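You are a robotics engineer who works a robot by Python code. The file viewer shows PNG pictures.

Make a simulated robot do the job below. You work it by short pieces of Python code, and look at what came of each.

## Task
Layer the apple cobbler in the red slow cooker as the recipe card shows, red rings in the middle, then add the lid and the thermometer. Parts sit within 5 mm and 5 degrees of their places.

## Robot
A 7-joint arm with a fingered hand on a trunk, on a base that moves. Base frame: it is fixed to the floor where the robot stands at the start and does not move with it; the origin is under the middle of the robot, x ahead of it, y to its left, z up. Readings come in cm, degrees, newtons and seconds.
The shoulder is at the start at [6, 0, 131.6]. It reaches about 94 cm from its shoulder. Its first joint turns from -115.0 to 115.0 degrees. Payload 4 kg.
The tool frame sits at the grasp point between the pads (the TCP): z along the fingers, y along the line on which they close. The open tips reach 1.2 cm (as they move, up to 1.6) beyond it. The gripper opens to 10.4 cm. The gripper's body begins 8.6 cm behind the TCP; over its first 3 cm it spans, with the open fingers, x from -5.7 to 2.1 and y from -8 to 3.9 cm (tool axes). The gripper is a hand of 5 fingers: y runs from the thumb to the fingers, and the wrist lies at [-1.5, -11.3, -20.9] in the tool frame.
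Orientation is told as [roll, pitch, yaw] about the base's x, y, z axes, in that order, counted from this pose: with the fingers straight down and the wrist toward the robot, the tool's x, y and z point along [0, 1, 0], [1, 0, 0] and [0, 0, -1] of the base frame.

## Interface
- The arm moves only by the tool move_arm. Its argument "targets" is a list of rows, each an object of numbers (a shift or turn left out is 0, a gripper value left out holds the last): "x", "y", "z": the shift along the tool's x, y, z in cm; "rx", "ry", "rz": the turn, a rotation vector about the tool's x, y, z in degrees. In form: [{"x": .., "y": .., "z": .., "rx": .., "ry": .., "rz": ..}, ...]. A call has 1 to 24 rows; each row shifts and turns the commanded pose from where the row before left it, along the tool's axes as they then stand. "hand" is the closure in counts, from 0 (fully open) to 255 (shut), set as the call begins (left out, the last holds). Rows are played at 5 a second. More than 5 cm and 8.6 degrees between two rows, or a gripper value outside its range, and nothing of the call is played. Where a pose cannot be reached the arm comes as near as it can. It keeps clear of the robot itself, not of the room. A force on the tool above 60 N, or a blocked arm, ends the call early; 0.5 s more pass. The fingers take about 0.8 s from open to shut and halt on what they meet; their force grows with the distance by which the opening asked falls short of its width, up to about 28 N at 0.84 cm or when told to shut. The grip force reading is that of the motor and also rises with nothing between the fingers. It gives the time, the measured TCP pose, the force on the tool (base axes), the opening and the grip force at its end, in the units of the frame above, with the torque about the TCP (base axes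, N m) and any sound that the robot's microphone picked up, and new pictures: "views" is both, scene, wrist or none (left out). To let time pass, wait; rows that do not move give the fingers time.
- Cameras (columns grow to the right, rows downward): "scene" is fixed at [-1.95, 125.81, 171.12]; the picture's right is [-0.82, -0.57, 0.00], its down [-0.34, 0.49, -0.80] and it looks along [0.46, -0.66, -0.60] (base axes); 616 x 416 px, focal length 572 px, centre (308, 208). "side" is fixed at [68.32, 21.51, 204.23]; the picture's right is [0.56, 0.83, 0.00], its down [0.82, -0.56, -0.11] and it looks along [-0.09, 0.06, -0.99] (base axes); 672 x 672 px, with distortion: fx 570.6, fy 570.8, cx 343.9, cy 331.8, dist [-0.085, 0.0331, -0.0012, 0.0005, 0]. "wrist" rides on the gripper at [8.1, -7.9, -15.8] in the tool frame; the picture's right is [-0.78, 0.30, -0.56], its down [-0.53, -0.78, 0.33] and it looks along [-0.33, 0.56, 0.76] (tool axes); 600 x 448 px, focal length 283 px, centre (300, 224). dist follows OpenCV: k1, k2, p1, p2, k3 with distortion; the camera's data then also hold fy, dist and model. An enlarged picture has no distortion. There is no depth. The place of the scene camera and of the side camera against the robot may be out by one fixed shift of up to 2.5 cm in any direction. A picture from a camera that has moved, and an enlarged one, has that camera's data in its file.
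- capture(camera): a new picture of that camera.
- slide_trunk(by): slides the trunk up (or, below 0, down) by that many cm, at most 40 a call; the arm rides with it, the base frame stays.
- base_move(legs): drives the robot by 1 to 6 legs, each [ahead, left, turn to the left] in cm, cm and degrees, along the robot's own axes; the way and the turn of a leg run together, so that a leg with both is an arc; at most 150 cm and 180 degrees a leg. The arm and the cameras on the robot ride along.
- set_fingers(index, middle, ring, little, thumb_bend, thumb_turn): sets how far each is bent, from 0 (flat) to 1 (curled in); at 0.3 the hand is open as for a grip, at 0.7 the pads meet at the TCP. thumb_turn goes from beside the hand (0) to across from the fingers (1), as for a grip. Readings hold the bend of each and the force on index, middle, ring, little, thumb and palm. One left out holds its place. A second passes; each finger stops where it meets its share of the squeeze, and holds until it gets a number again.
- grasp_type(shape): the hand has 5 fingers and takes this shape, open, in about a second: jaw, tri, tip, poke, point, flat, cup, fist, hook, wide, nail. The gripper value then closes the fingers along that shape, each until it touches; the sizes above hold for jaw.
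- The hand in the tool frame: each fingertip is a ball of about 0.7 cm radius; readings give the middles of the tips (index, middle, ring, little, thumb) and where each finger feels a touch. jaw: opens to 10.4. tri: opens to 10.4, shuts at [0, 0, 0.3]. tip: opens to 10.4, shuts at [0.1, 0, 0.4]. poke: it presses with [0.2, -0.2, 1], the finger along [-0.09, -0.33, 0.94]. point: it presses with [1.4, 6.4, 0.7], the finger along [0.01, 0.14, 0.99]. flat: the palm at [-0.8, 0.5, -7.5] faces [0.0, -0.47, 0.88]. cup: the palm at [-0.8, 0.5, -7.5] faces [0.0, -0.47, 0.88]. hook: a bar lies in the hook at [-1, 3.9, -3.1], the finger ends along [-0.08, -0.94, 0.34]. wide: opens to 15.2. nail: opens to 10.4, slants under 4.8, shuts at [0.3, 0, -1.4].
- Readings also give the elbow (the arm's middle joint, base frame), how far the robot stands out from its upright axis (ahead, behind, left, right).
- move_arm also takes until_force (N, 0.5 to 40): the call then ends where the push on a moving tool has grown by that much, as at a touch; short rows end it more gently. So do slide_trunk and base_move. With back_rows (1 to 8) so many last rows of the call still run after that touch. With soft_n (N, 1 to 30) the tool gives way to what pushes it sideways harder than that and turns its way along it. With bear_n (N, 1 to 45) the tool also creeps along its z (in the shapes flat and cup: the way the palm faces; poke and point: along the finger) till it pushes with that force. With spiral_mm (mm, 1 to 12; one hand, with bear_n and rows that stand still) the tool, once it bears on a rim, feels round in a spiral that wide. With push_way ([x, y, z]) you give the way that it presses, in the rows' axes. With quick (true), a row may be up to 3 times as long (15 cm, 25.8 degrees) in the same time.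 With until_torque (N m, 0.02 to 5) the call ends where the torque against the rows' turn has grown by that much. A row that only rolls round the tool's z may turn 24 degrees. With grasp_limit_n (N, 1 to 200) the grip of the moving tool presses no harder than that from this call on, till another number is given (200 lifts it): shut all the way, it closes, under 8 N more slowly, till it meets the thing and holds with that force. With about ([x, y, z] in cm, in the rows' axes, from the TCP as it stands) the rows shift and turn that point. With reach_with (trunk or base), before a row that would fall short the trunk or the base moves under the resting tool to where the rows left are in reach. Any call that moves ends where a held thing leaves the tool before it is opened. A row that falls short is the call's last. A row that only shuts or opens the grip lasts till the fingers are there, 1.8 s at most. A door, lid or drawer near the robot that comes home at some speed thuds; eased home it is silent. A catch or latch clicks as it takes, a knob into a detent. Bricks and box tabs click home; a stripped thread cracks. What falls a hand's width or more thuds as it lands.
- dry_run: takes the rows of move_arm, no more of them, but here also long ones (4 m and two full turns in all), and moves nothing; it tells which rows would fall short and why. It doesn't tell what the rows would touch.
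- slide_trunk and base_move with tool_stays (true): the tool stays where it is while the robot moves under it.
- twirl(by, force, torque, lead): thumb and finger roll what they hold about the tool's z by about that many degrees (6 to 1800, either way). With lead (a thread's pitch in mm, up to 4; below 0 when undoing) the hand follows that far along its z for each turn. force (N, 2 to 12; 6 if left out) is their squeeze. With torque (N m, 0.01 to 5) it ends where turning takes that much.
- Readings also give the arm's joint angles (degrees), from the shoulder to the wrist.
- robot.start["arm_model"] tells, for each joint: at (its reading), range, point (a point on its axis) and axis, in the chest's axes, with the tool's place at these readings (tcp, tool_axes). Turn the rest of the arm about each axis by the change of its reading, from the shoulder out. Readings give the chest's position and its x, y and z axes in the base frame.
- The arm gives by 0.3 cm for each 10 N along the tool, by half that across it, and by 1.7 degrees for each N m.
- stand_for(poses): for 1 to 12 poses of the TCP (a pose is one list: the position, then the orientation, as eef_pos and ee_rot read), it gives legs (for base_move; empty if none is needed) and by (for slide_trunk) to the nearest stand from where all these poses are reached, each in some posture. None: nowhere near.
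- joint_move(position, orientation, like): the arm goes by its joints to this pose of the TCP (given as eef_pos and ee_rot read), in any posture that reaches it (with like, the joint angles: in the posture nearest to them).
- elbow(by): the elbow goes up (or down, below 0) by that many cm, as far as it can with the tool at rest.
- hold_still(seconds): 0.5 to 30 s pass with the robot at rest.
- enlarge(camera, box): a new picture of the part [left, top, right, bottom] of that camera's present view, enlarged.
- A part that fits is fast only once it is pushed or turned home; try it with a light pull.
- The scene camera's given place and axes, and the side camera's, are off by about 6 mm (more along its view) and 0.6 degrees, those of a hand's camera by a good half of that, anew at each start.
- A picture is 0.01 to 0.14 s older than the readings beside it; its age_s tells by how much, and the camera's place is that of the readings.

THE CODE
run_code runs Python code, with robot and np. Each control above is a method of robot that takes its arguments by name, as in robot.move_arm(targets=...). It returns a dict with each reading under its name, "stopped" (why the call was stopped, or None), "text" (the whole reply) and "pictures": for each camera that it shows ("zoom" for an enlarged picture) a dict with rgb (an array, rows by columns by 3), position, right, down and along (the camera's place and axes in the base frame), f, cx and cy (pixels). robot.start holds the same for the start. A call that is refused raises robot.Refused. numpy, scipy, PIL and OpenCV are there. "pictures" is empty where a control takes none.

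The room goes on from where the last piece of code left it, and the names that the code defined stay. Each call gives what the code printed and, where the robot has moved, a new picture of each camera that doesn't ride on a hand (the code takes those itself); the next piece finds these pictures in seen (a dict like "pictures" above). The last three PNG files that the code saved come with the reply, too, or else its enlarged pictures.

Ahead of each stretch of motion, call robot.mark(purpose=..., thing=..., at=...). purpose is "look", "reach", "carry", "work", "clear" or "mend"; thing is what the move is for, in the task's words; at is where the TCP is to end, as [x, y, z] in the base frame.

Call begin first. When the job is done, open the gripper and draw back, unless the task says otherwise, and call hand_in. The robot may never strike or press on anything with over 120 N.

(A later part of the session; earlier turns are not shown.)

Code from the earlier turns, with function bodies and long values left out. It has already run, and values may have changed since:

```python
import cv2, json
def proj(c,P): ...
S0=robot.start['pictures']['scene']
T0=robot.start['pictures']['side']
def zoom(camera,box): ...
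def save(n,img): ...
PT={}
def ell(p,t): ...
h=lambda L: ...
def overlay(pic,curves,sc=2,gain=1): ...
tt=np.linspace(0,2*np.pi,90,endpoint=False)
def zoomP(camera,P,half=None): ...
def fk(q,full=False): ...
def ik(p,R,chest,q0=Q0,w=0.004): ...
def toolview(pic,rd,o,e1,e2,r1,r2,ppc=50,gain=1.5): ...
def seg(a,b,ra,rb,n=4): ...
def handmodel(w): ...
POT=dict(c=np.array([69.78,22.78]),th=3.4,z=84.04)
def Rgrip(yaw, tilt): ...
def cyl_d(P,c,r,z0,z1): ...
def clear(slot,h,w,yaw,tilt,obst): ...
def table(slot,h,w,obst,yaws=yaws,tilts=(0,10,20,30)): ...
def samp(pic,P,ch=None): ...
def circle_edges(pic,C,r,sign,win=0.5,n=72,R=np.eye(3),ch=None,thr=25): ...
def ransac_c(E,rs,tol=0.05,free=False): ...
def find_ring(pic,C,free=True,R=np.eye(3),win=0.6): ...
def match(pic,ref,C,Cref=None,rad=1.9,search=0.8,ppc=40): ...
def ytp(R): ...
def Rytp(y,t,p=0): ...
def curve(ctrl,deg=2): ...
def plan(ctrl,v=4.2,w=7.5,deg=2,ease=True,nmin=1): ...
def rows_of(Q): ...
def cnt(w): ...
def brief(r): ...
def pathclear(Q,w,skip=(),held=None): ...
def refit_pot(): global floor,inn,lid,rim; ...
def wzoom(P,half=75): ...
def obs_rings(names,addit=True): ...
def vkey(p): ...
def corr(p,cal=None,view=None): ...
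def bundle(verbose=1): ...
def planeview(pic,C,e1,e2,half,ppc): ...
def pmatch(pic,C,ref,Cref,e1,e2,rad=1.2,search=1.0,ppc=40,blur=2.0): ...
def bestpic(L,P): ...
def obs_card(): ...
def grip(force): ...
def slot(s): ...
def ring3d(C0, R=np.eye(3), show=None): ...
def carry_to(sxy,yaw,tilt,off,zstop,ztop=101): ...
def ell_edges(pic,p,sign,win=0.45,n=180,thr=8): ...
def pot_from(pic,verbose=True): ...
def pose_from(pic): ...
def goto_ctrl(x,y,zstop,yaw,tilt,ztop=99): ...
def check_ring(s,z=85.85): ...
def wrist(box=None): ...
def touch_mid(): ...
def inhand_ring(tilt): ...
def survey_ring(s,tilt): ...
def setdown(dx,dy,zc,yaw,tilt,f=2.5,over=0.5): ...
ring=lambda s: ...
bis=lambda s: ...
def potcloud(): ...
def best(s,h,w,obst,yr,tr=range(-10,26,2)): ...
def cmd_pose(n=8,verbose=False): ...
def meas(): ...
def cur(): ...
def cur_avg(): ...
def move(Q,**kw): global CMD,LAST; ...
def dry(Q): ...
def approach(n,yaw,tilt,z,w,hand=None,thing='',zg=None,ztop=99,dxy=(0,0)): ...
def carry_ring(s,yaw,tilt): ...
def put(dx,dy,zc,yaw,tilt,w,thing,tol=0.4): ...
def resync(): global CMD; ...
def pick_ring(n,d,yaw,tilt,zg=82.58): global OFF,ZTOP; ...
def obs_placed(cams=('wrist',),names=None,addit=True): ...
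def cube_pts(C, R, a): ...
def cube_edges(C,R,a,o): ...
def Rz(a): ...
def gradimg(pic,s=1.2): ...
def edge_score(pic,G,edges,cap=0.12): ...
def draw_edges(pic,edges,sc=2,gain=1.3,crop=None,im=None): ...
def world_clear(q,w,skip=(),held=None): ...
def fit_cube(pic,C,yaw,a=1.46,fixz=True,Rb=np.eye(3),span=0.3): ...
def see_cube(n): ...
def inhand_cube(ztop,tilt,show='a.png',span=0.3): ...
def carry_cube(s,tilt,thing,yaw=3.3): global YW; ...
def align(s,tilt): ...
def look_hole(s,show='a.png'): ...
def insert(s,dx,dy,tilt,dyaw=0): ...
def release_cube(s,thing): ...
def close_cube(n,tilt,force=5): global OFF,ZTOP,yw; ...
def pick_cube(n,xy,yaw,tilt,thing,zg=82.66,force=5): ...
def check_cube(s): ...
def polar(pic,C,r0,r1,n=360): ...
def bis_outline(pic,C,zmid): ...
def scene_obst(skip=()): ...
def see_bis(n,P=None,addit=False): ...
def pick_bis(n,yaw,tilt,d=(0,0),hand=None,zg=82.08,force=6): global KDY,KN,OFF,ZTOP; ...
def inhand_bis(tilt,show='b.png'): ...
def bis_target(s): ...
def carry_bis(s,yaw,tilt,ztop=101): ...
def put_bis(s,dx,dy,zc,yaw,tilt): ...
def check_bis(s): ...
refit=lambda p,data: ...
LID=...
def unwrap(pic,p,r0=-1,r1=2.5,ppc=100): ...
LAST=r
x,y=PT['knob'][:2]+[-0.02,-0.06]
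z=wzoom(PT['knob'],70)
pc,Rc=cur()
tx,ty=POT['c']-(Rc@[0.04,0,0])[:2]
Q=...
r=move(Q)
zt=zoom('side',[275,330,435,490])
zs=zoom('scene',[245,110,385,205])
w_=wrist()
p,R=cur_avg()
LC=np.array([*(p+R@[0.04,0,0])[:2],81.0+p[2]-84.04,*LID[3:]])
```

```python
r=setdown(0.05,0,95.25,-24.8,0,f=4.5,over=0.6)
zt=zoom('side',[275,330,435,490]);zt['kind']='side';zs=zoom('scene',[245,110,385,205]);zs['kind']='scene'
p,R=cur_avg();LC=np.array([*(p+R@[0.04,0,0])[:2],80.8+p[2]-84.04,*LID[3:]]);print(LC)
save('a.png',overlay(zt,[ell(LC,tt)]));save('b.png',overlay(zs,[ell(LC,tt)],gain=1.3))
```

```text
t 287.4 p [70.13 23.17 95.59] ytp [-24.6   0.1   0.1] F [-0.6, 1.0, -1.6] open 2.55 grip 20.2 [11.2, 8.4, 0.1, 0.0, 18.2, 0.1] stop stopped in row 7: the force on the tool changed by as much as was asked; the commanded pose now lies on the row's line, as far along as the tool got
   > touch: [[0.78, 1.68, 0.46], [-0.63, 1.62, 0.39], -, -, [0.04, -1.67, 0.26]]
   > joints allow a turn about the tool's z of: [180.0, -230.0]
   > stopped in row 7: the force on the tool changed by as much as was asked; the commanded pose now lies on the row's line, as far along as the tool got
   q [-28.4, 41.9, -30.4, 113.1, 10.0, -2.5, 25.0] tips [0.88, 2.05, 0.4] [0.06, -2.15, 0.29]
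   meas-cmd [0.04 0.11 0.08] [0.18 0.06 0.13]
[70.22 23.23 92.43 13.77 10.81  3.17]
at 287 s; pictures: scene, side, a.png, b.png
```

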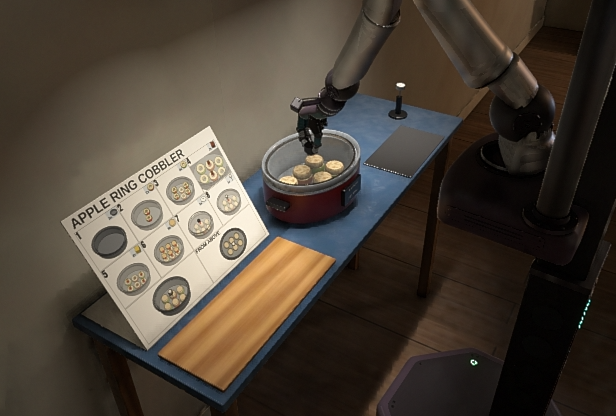

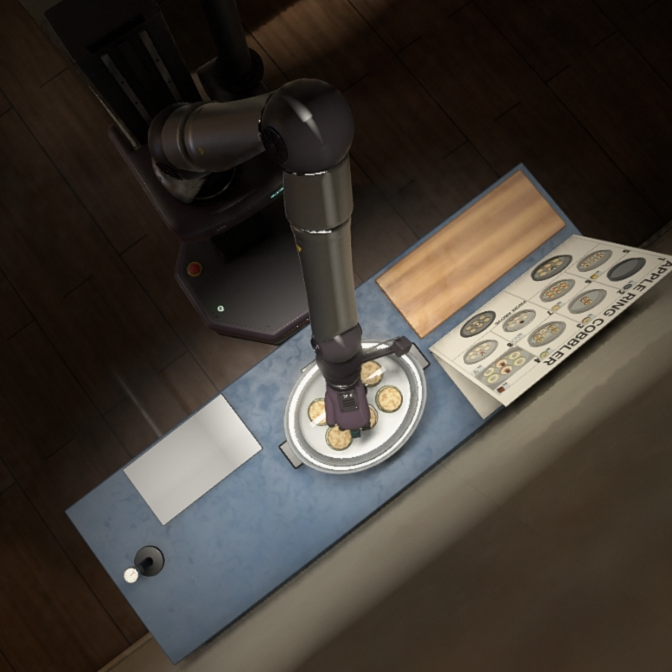

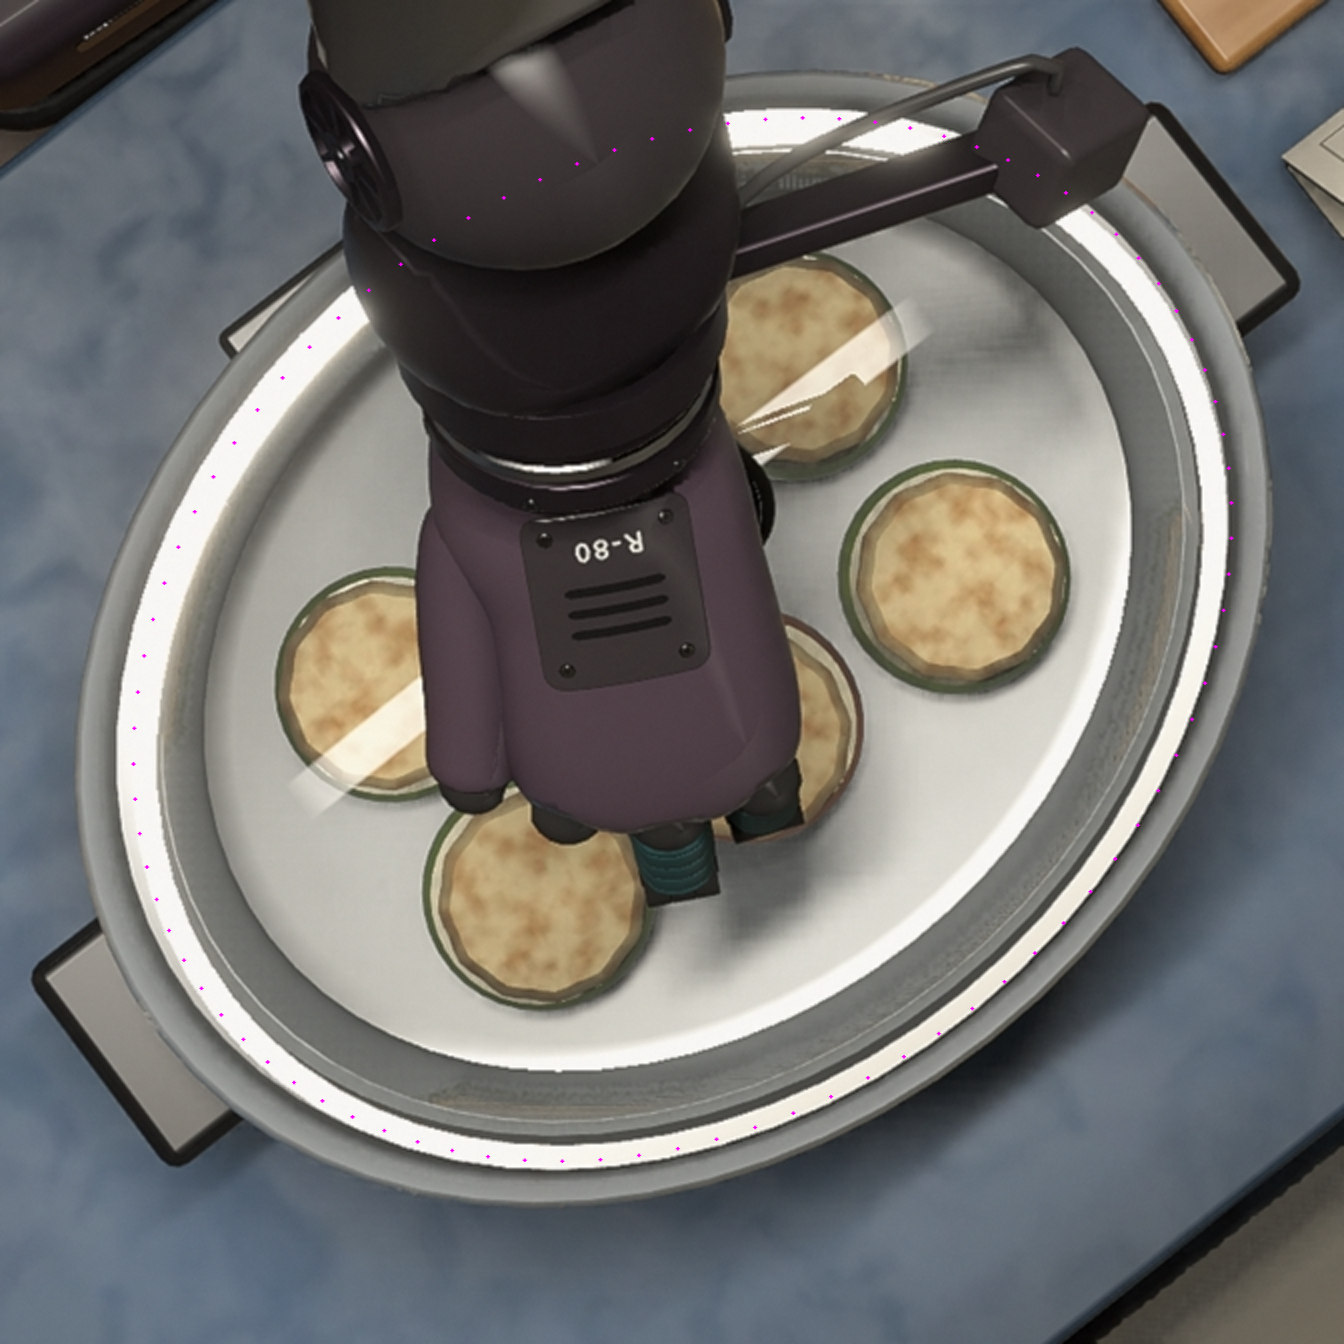

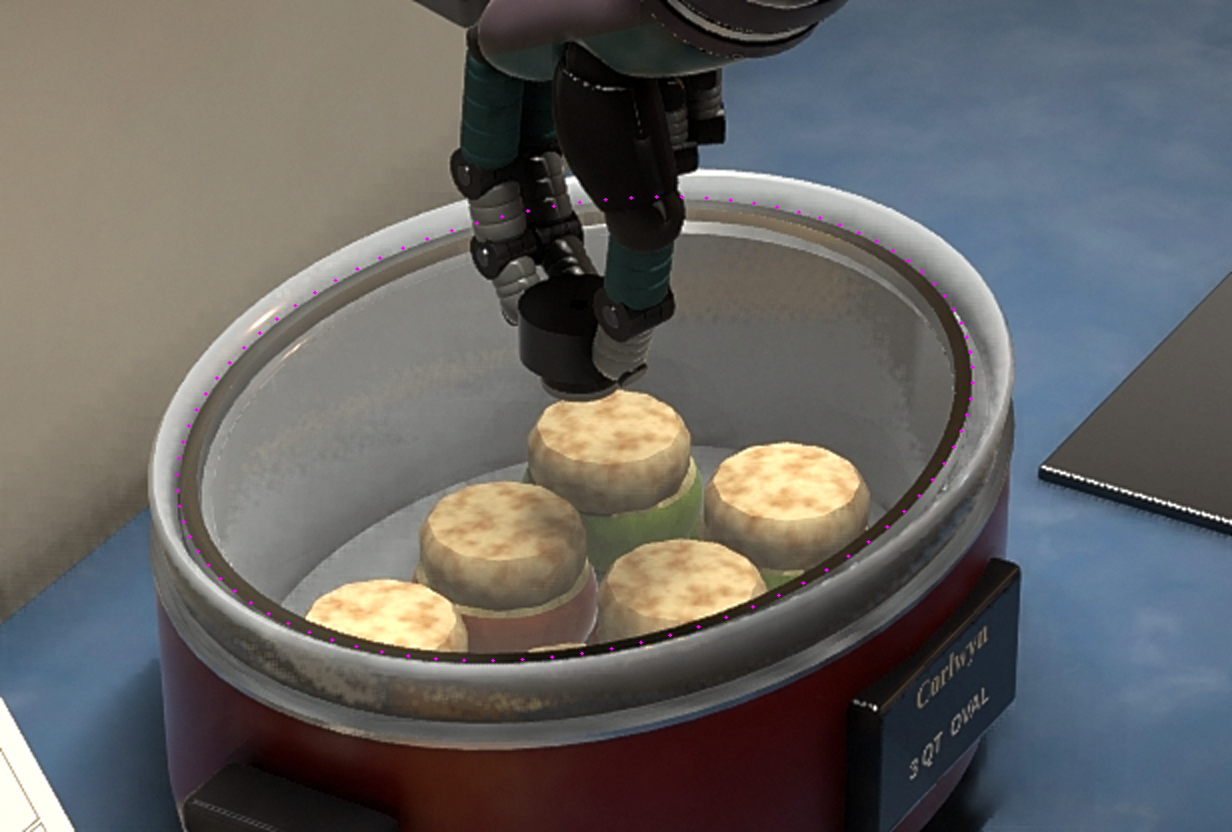

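```python
import inspect
print(cur(), PT['dial'])
```

```text
(array([70.09, 23.06, 95.51]), array([[ 0.42,  0.91,  0.  ],
       [ 0.91, -0.42, -0.  ],
       [-0.  ,  0.  , -1.  ]])) [ 72.67 -31.56  91.18]
at 287 s; pictures: none, as the robot has not moved
```

```python
print(LAST['text'][:1500])
r=robot.hold_still(seconds=0.5);print(r['text'][:1200])
a=robot.capture(camera='side')['pictures']['side'];a['kind']='side'
z=zoom('scene',[int(proj(corr(S0),[70,23,93])[0]-80),int(proj(corr(S0),[70,23,93])[1]-54),int(proj(corr(S0),[70,23,93])[0]+80),int(proj(corr(S0),[70,23,93])[1]+54)])
save('a.png',z['rgb']);save('b.png',a['rgb']);save('c.png',wrist()['rgb'])
```

```text
t: 287.4
eef_pos: [70.13, 23.17, 95.59]
ee_rot: [-0.1, 0.1, -24.6]
wrist_force: [-0.6, 1.0, -1.6]
moment: [-0.01, -0.01, -0.01]
opening: 2.55
finger_force: 20.2
shape: tri
bend: [0.59, 0.61, 1.0, 1.0, 0.6, 1.0]
finger forces: [11.2, 8.4, 0.1, 0.0, 18.2, 0.1]
fingertips: [[0.88, 2.05, 0.4], [-0.94, 1.96, 0.4], [-2.5, -0.38, -6.44], [-3.76, -0.61, -7.06], [0.06, -2.15, 0.29]]
touch: [[0.78, 1.68, 0.46], [-0.63, 1.62, 0.39], -, -, [0.04, -1.67, 0.26]]
joint angles: [-28.4, 41.9, -30.4, 113.1, 10.0, -2.5, 25.0]
elbow: [41.27, 35.43, 145.46]
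joints allow a turn about the tool's z of: [180.0, -230.0]
trunk travel left (down, up): [-77.4, 21.6]
robot x, y, heading: [14.64, 24.1, -0.1]
stands out: [60.8, 27.6, 27.6, 27.6]
chest position: [14.89, 24.33, 119.45]
chest axes: [[1.0, -0.0014, -0.0016], [0.0014, 1.0, -0.001], [0.0016, 0.001, 1.0]]
stopped in row 7: the force on the tool changed by as much as was asked; the commanded pose now lies on the row's line, as far along as the tool got
t: 287.9
eef_pos: [70.13, 23.17, 95.6]
ee_rot: [-0.1, 0.0, -24.6]
wrist_force: [-0.4, -0.4, -2.6]
mean force: [0.04, 0.38, -2.66]
moment: [-0.05, -0.07, -0.02]
opening: 2.55
finger_force: 19.3
shape: tri
bend: [0.59, 0.61, 1.0, 1.0, 0.6, 1.0]
finger forces: [11.2, 8.4, 0.0, 0.1, 17.9, 0.1]
fingertips: [[0.88, 2.05, 0.4], [-0.89, 2.0, 0.31], [-2.5, -0.38, -6.44], [-3.76, -0.61, -7.06], [0.06, -2.15, 0.29]]
touch: [[0.85, 1.71, 0.44], [-0.56, 1.62, 0.43], -, -, [0.08, -1.53, 0.29]]
joint angles: [-28.4, 41.9, -30.4, 113.2, 10.0, -2.6, 25.0]
elbow: [41.27, 35.43, 145.46]
trunk travel left (down, up): [-77.4, 21.6]
robot x, y, heading: [14.64, 24.09, -0.1]
stands out: [60.8, 27.6, 27.6, 27.6]
chest position: [14.9, 24.32, 119.45]
chest axes: [[1.0, -0.0014, -0.0017], [0.0014, 1.0, -0.001], [0.0017, 0.001, 1.0]]
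at 288 s; pictures: scene, side, a.png, b.png, c.png
```

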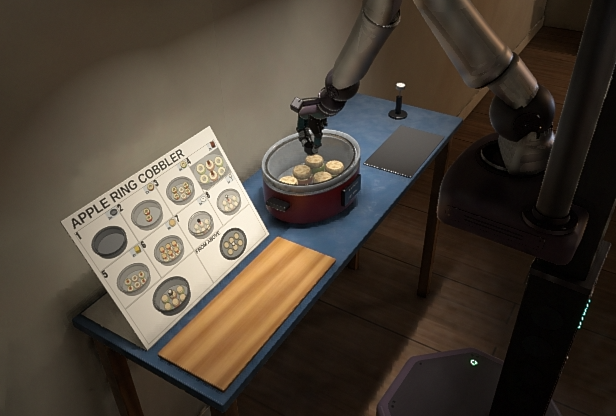

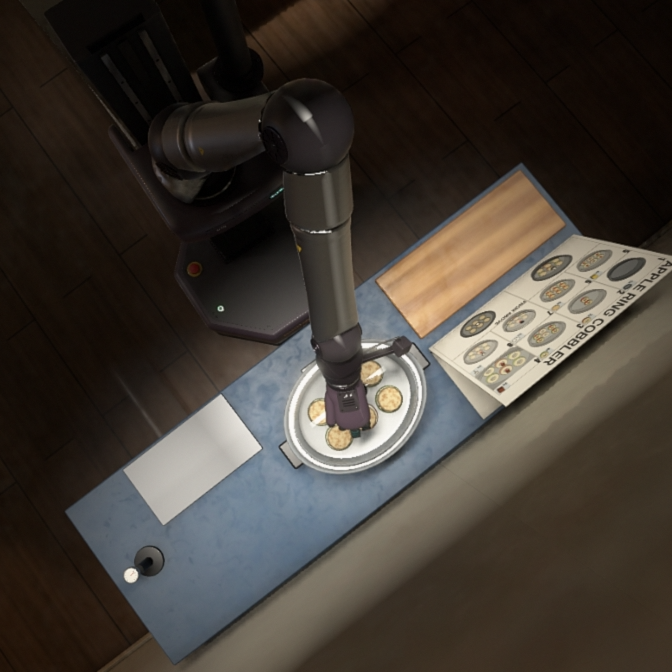

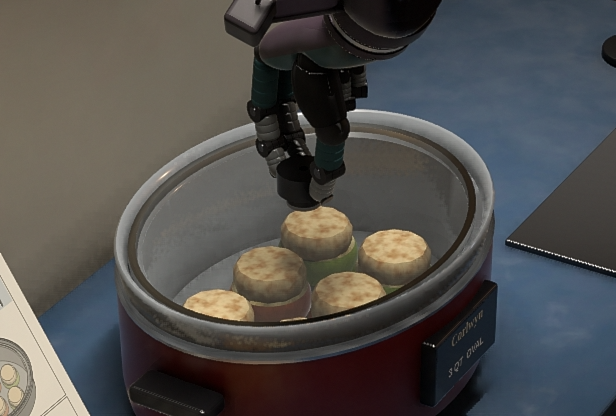

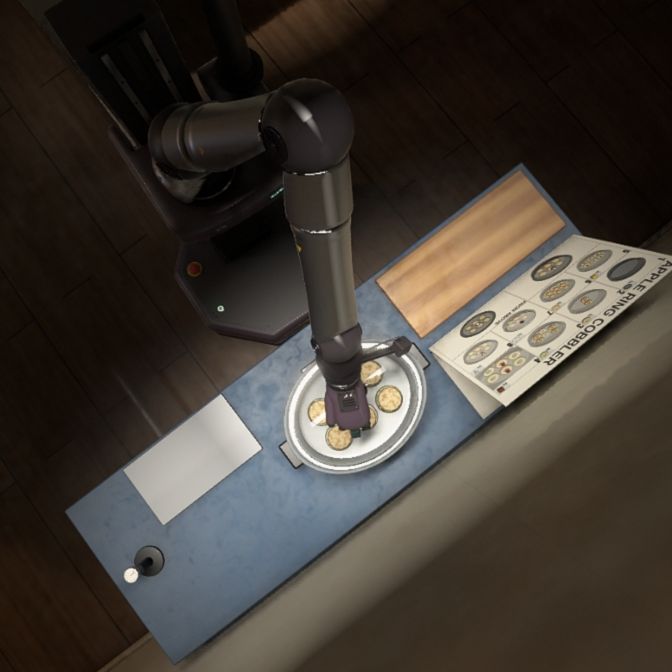

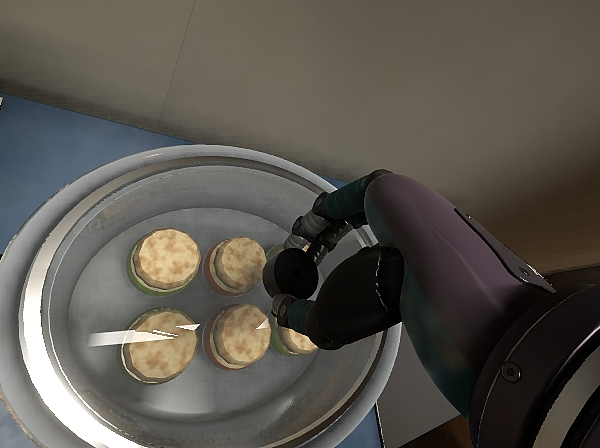

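```python
robot.mark(purpose="carry",thing="lid",at=[70.08,23.08,95.3])
r=move([dict(z=0.1)]*3+[dict(z=0)]*3,until_force=5)
print(r['text'][:400])
```

```text
t 289.2 p [70.14 23.18 95.59] ytp [-24.7  -0.1   0.1] F [0.4, -0.2, -2.3] open 2.55 grip 19.6 [11.3, 8.8, 0.0, 0.0, 17.8, 0.0] stop stopped in row 4: the force on the tool changed by as much as was asked; the commanded pose now lies on the row's line, as far along as the tool got
   > touch: [[0.81, 1.69, 0.49], [-0.52, 1.6, 0.39], -, -, [-0.04, -1.62, 0.28]]
   > joints allow a turn about the tool's z of: [180.0, -230.0]
   > stopped in row 4: the force on the tool changed by as much as was asked; the commanded pose now lies on the row's line, as far along as the tool got
   q [-28.4, 41.9, -30.5, 113.1, 10.1, -2.5, 25.0] tips [0.88, 2.05, 0.4] [0.06, -2.15, 0.29]
   meas-cmd [-0.06  0.1   0.02] [-0.02 -0.02  0.18]
t: 289.2
eef_pos: [70.14, 23.18, 95.59]
ee_rot: [0.1, 0.1, -24.7]
wrist_force: [0.4, -0.2, -2.3]
moment: [-0.05, 0.01, -0.06]
opening: 2.55
finger_force: 19.6
shape: tri
bend: [0.59, 0.61, 1.0, 1.0, 0.6, 1.0]
finger forces: [11.3, 8.8, 0.0, 0.0, 17.8, 0.0]
fingertips: [[0.88, 2.05, 0.4], [-1.08, 2.05, 0.35], [-2.5, -0.38, -6.44], [-3.76, -0.61, -7.06], [0.06, -2.15, 0.29]]
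touch: [[0.81, 1.69, 0.4
at 289 s; pictures: scene, side
```

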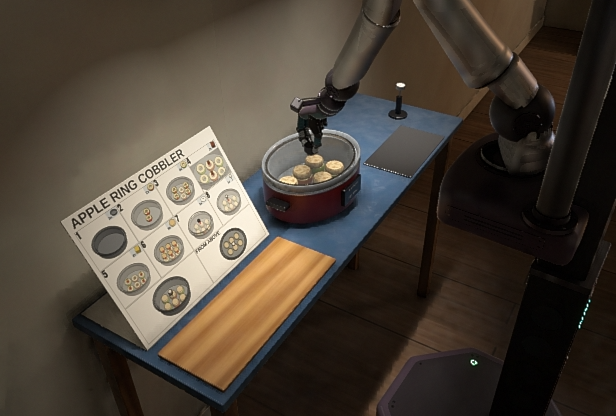

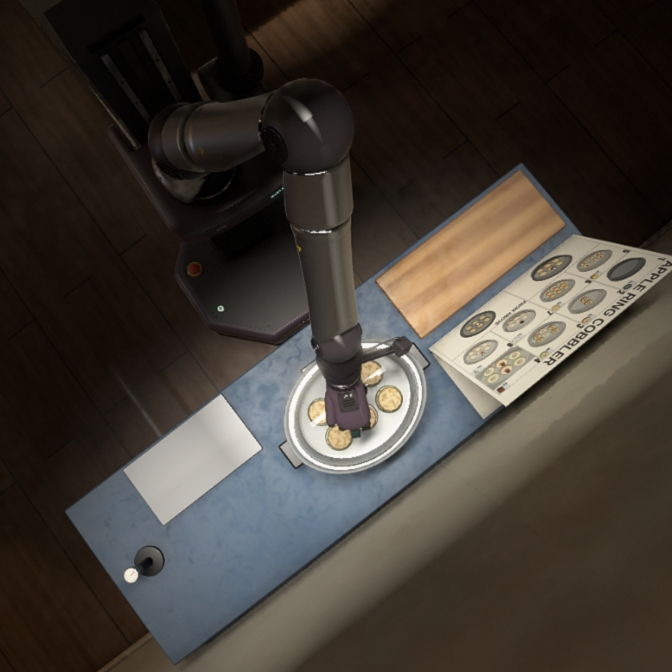

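```python
D=np.array(PT['dial'])
zs=zoomP('side',D);zc=zoomP('scene',D-[0,0,4])
tt=np.linspace(0,2*np.pi,24,endpoint=False)
circ=lambda c,r:np.c_[c[0]+r*np.cos(tt),c[1]+r*np.sin(tt),np.full(len(tt),c[2])]
save('a.png',overlay(zs,[circ(D,1.45)],1,1));save('b.png',overlay(zc,[circ(D,1.45),circ(D-[0,0,1.25],1.45)],2,1.3))
kc=zoomP('side',[80,47,95]);save('c.png',zoom('scene',[140,265,205,325])['rgb'])
```

```text
at 289 s; pictures: a.png, b.png, c.png
```

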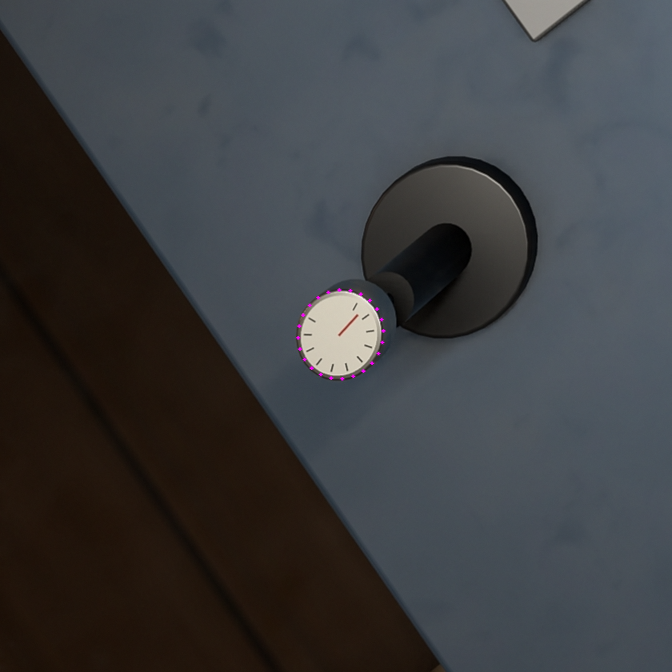

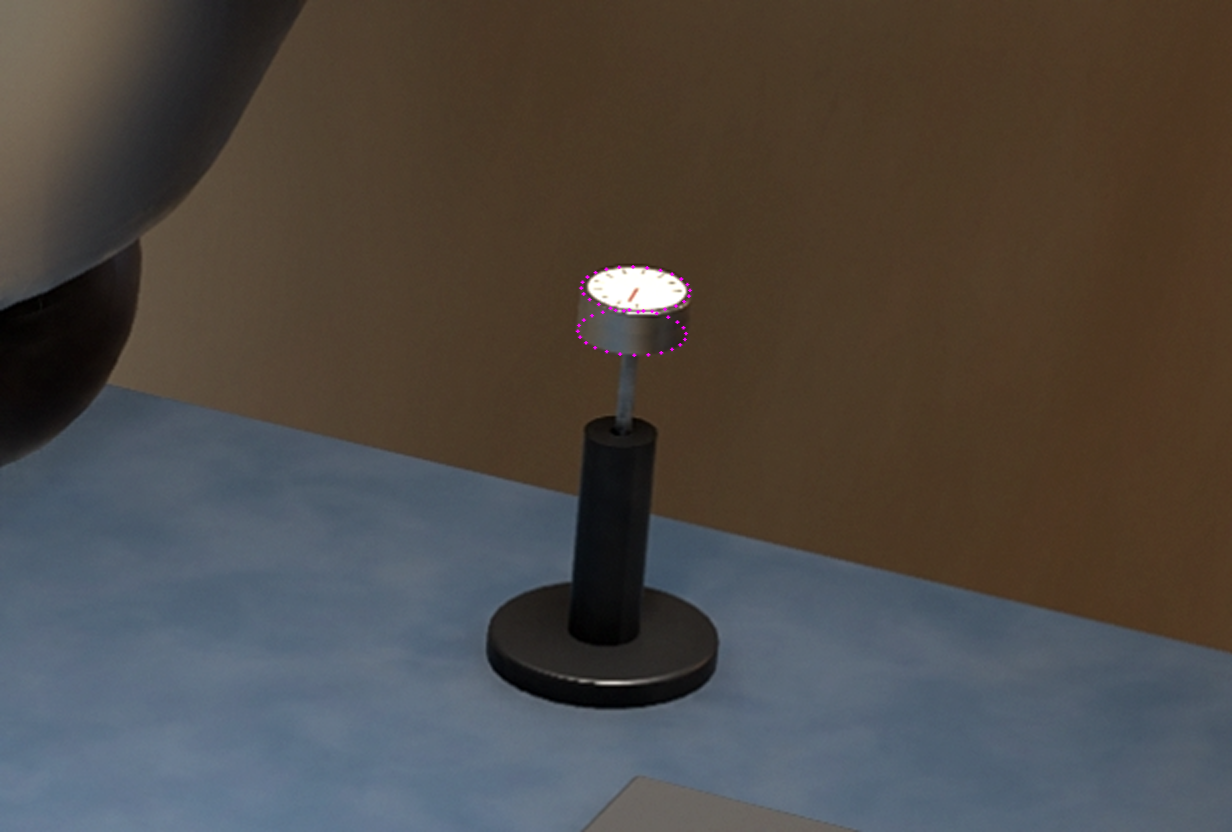

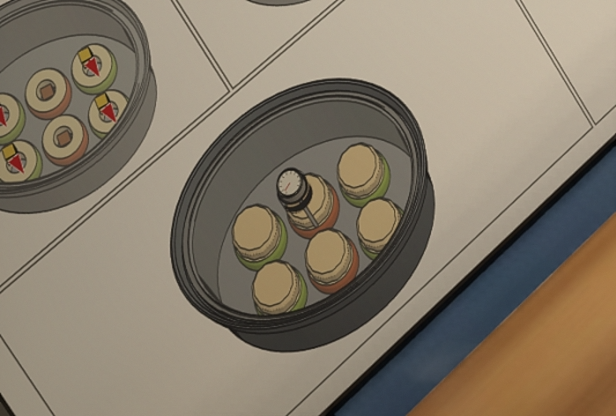

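```python
p,R=cur()
robot.mark(purpose="clear",thing="lid",at=[float(p[0]),float(p[1]),99.5])
move([dict(x=0)],hand=cnt(4.8))
p,R=cur();y0=ytp(R)
ctrl=[[p[0],p[1],p[2]+5,y0[0],0],[p[0],p[1]-4,101.5,y0[0],0],[D[0],D[1]+9,100.5,-30,0],[D[0],D[1],98.5,-30,0],[D[0],D[1],94.6,-30,0]]
Q=plan(ctrl)
np.set_printoptions(precision=2,suppress=True)
print(Q,len(Q));print(dry(Q));pathclear(Q,4.8,skip=['lid','dial'])
save('a.png',wrist()['rgb'])
```

```text
t 290.7 p [70.19 23.05 95.59] ytp [-24.7  -0.    0.1] F [-0.1, 0.3, -0.5] open 4.8 grip 0.1 [0.0, 0.0, 0.0, 0.0, 0.0, 0.1] stop None
   > mean force: [-0.13, 0.31, -0.07]
   > joints allow a turn about the tool's z of: [180.0, -230.0]
   q [-28.2, 41.9, -30.3, 113.1, 9.9, -2.5, 24.9] tips [0.85, 3.05, 0.35] [-0.02, -3.19, 0.34]
   meas-cmd [-0.01 -0.03  0.02] [-0.02  0.08  0.18]
[[ 70.2   22.96  97.73 -24.68  -0.05  -0.04]
 [ 70.2   21.54 100.85 -24.68  -0.    -0.  ]
 [ 70.34  17.66 101.24 -24.98   0.     0.  ]
 [ 70.54  13.73 101.26 -25.42   0.     0.  ]
 [ 70.76   9.8  101.22 -25.89   0.     0.  ]
 [ 70.99   5.87 101.16 -26.38   0.     0.  ]
 [ 71.22   1.94 101.08 -26.87   0.     0.  ]
 [ 71.45  -1.99 100.99 -27.37   0.     0.  ]
 [ 71.68  -5.91 100.89 -27.87   0.     0.  ]
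 [ 71.91  -9.84 100.77 -28.35   0.     0.  ]
 [ 72.12 -13.77 100.61 -28.81   0.     0.  ]
 [ 72.32 -17.69 100.42 -29.25   0.     0.  ]
 [ 72.51 -21.61 100.16 -29.65   0.     0.  ]
 [ 72.65 -25.53  99.76 -29.95   0.     0.  ]
 [ 72.67 -29.28  98.68 -30.     0.     0.  ]
 [ 72.67 -31.28  96.34 -30.     0.     0.  ]
 [ 72.67 -31.56  94.6  -30.     0.     0.  ]] 17
True
clear pot/card/parts [ 7.1 18.7  9. ]
at 291 s; pictures: scene, side, a.png
```

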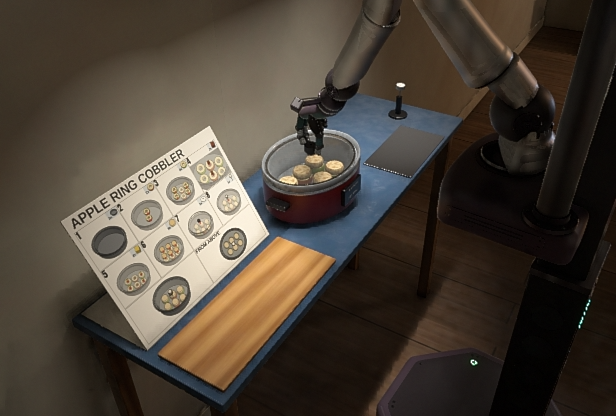

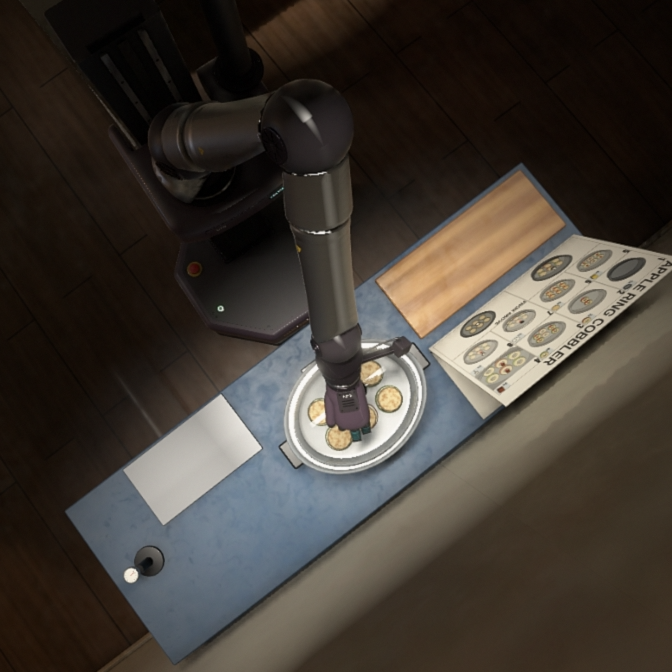

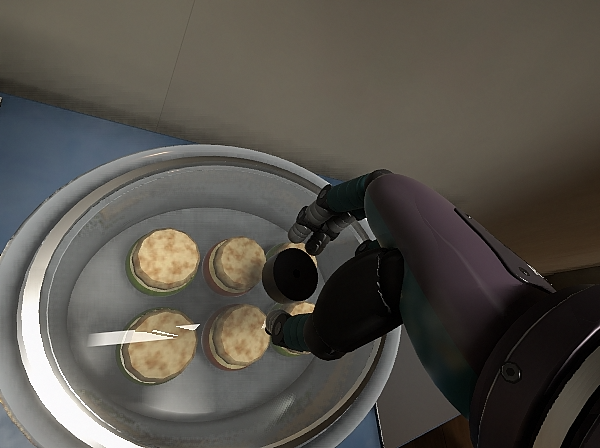

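```python
KW=wzoom([70.06,23.08,96.0],half=50);KWfull=wrist();KWpose=cur_avg()
robot.mark(purpose="reach",thing="thermometer",at=[float(D[0]),float(D[1]),91.0])
move(Q)
w1=wzoom(D,half=75)
save('a.png',np.clip((KW['rgb']/255.)**0.5*255*1.3,0,255));save('b.png',overlay(w1,[circ(D,1.45),circ(D-[0,0,1.25],1.45)],2,1.2));save('c.png',wrist()['rgb'])
```

```text
t 295.5 p [ 72.7  -31.5   94.54] ytp [-29.7  -0.    0.3] F [0.4, 1.1, 0.1] open 4.84 grip 0.0 [0.1, 0.0, 0.0, 0.0, 0.0, 0.0] stop None
   > joints allow a turn about the tool's z of: [70.0, -30.0]
   q [57.2, 74.7, 18.5, 38.9, -2.9, 33.6, -25.9] tips [0.85, 3.05, 0.35] [-0.02, -3.19, 0.34]
   meas-cmd [ 0.03  0.06 -0.06] [0.3 0.  0.3]
at 296 s; pictures: scene, side, a.png, b.png, c.png
```

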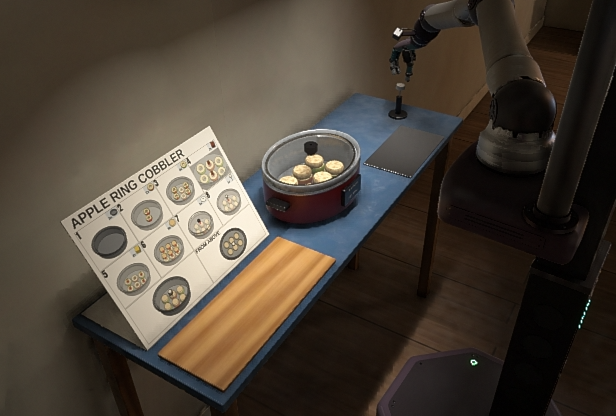

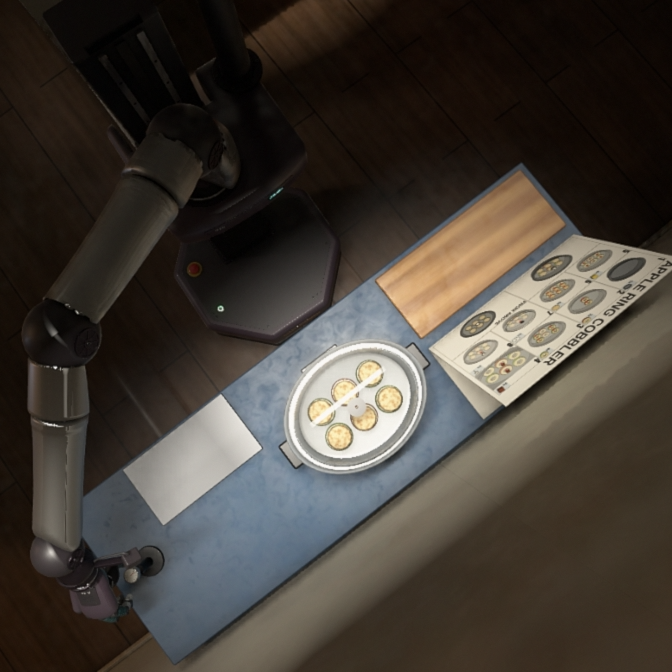

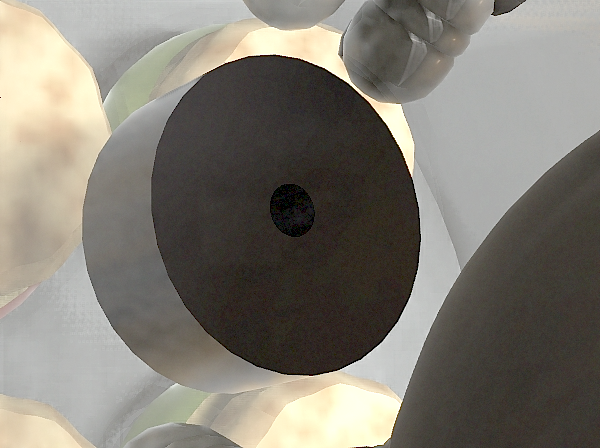

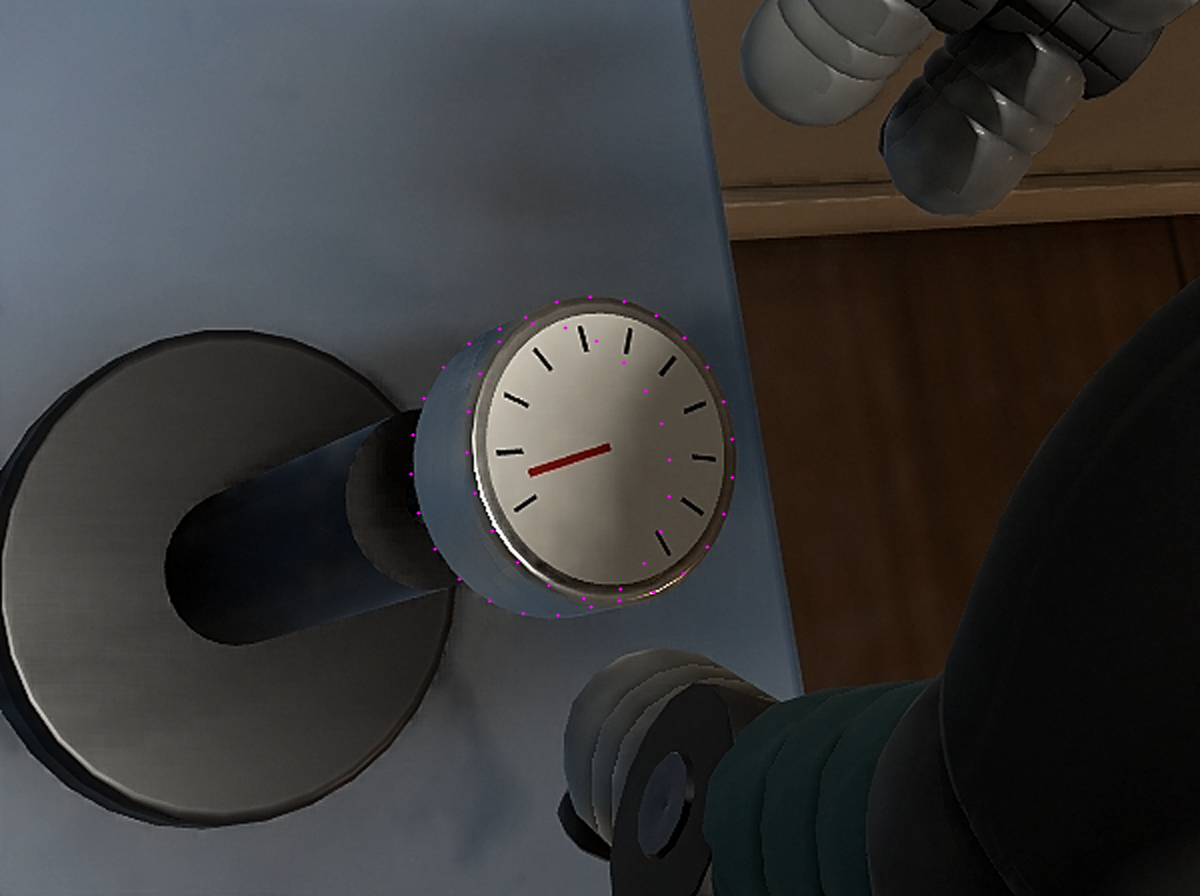

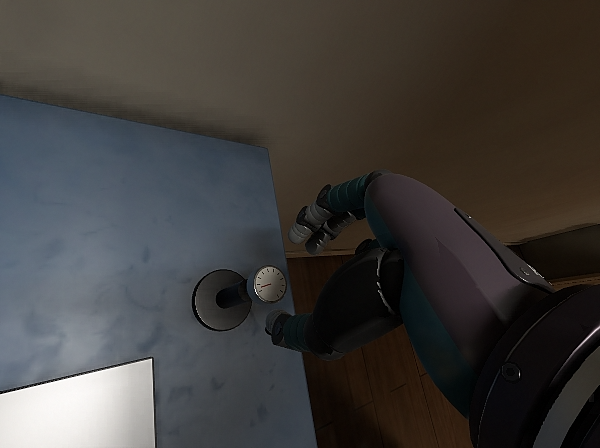

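```python
K0=np.array([70.06,23.08,96.05])
u,v=proj(corr(T0),[70.06,23.08,92.5])
LS=zoom('side',[u-84,v-84,u+84,v+84]);LS['kind']='side'
u,v=proj(corr(S0),[70.06,23.08,92.5])
LC=zoom('scene',[u-62,v-42,u+62,v+42]);LC['kind']='scene'
KS=zoomP('side',K0);KC=zoomP('scene',K0)
save('a.png',LS['rgb']);save('b.png',cv2.resize(np.clip(LC['rgb']*1.3,0,255),None,fx=2,fy=2,interpolation=cv2.INTER_CUBIC))
print(LID,POT)
u,v=proj(corr(KS),K0);print(u,v)
im=overlay(KS,[circ(K0,1.775)],4,1)[int(v*4-300):int(v*4+300),int(u*4-300):int(u*4+300)]
u,v=proj(corr(KC),K0);im2=overlay(KC,[circ(K0,1.775)],4,2.5)[int(v*4-300):int(v*4+300),int(u*4-300):int(u*4+300)]
save('c.png',np.hstack([im,im2]))
```

```text
[ 80.89 -10.31  81.    13.77  10.81   3.17] {'c': array([70.06, 23.08]), 'th': 3.3, 'z': 83.9}
340.4926223074912 340.2877572982252
at 296 s; pictures: a.png, b.png, c.png
```

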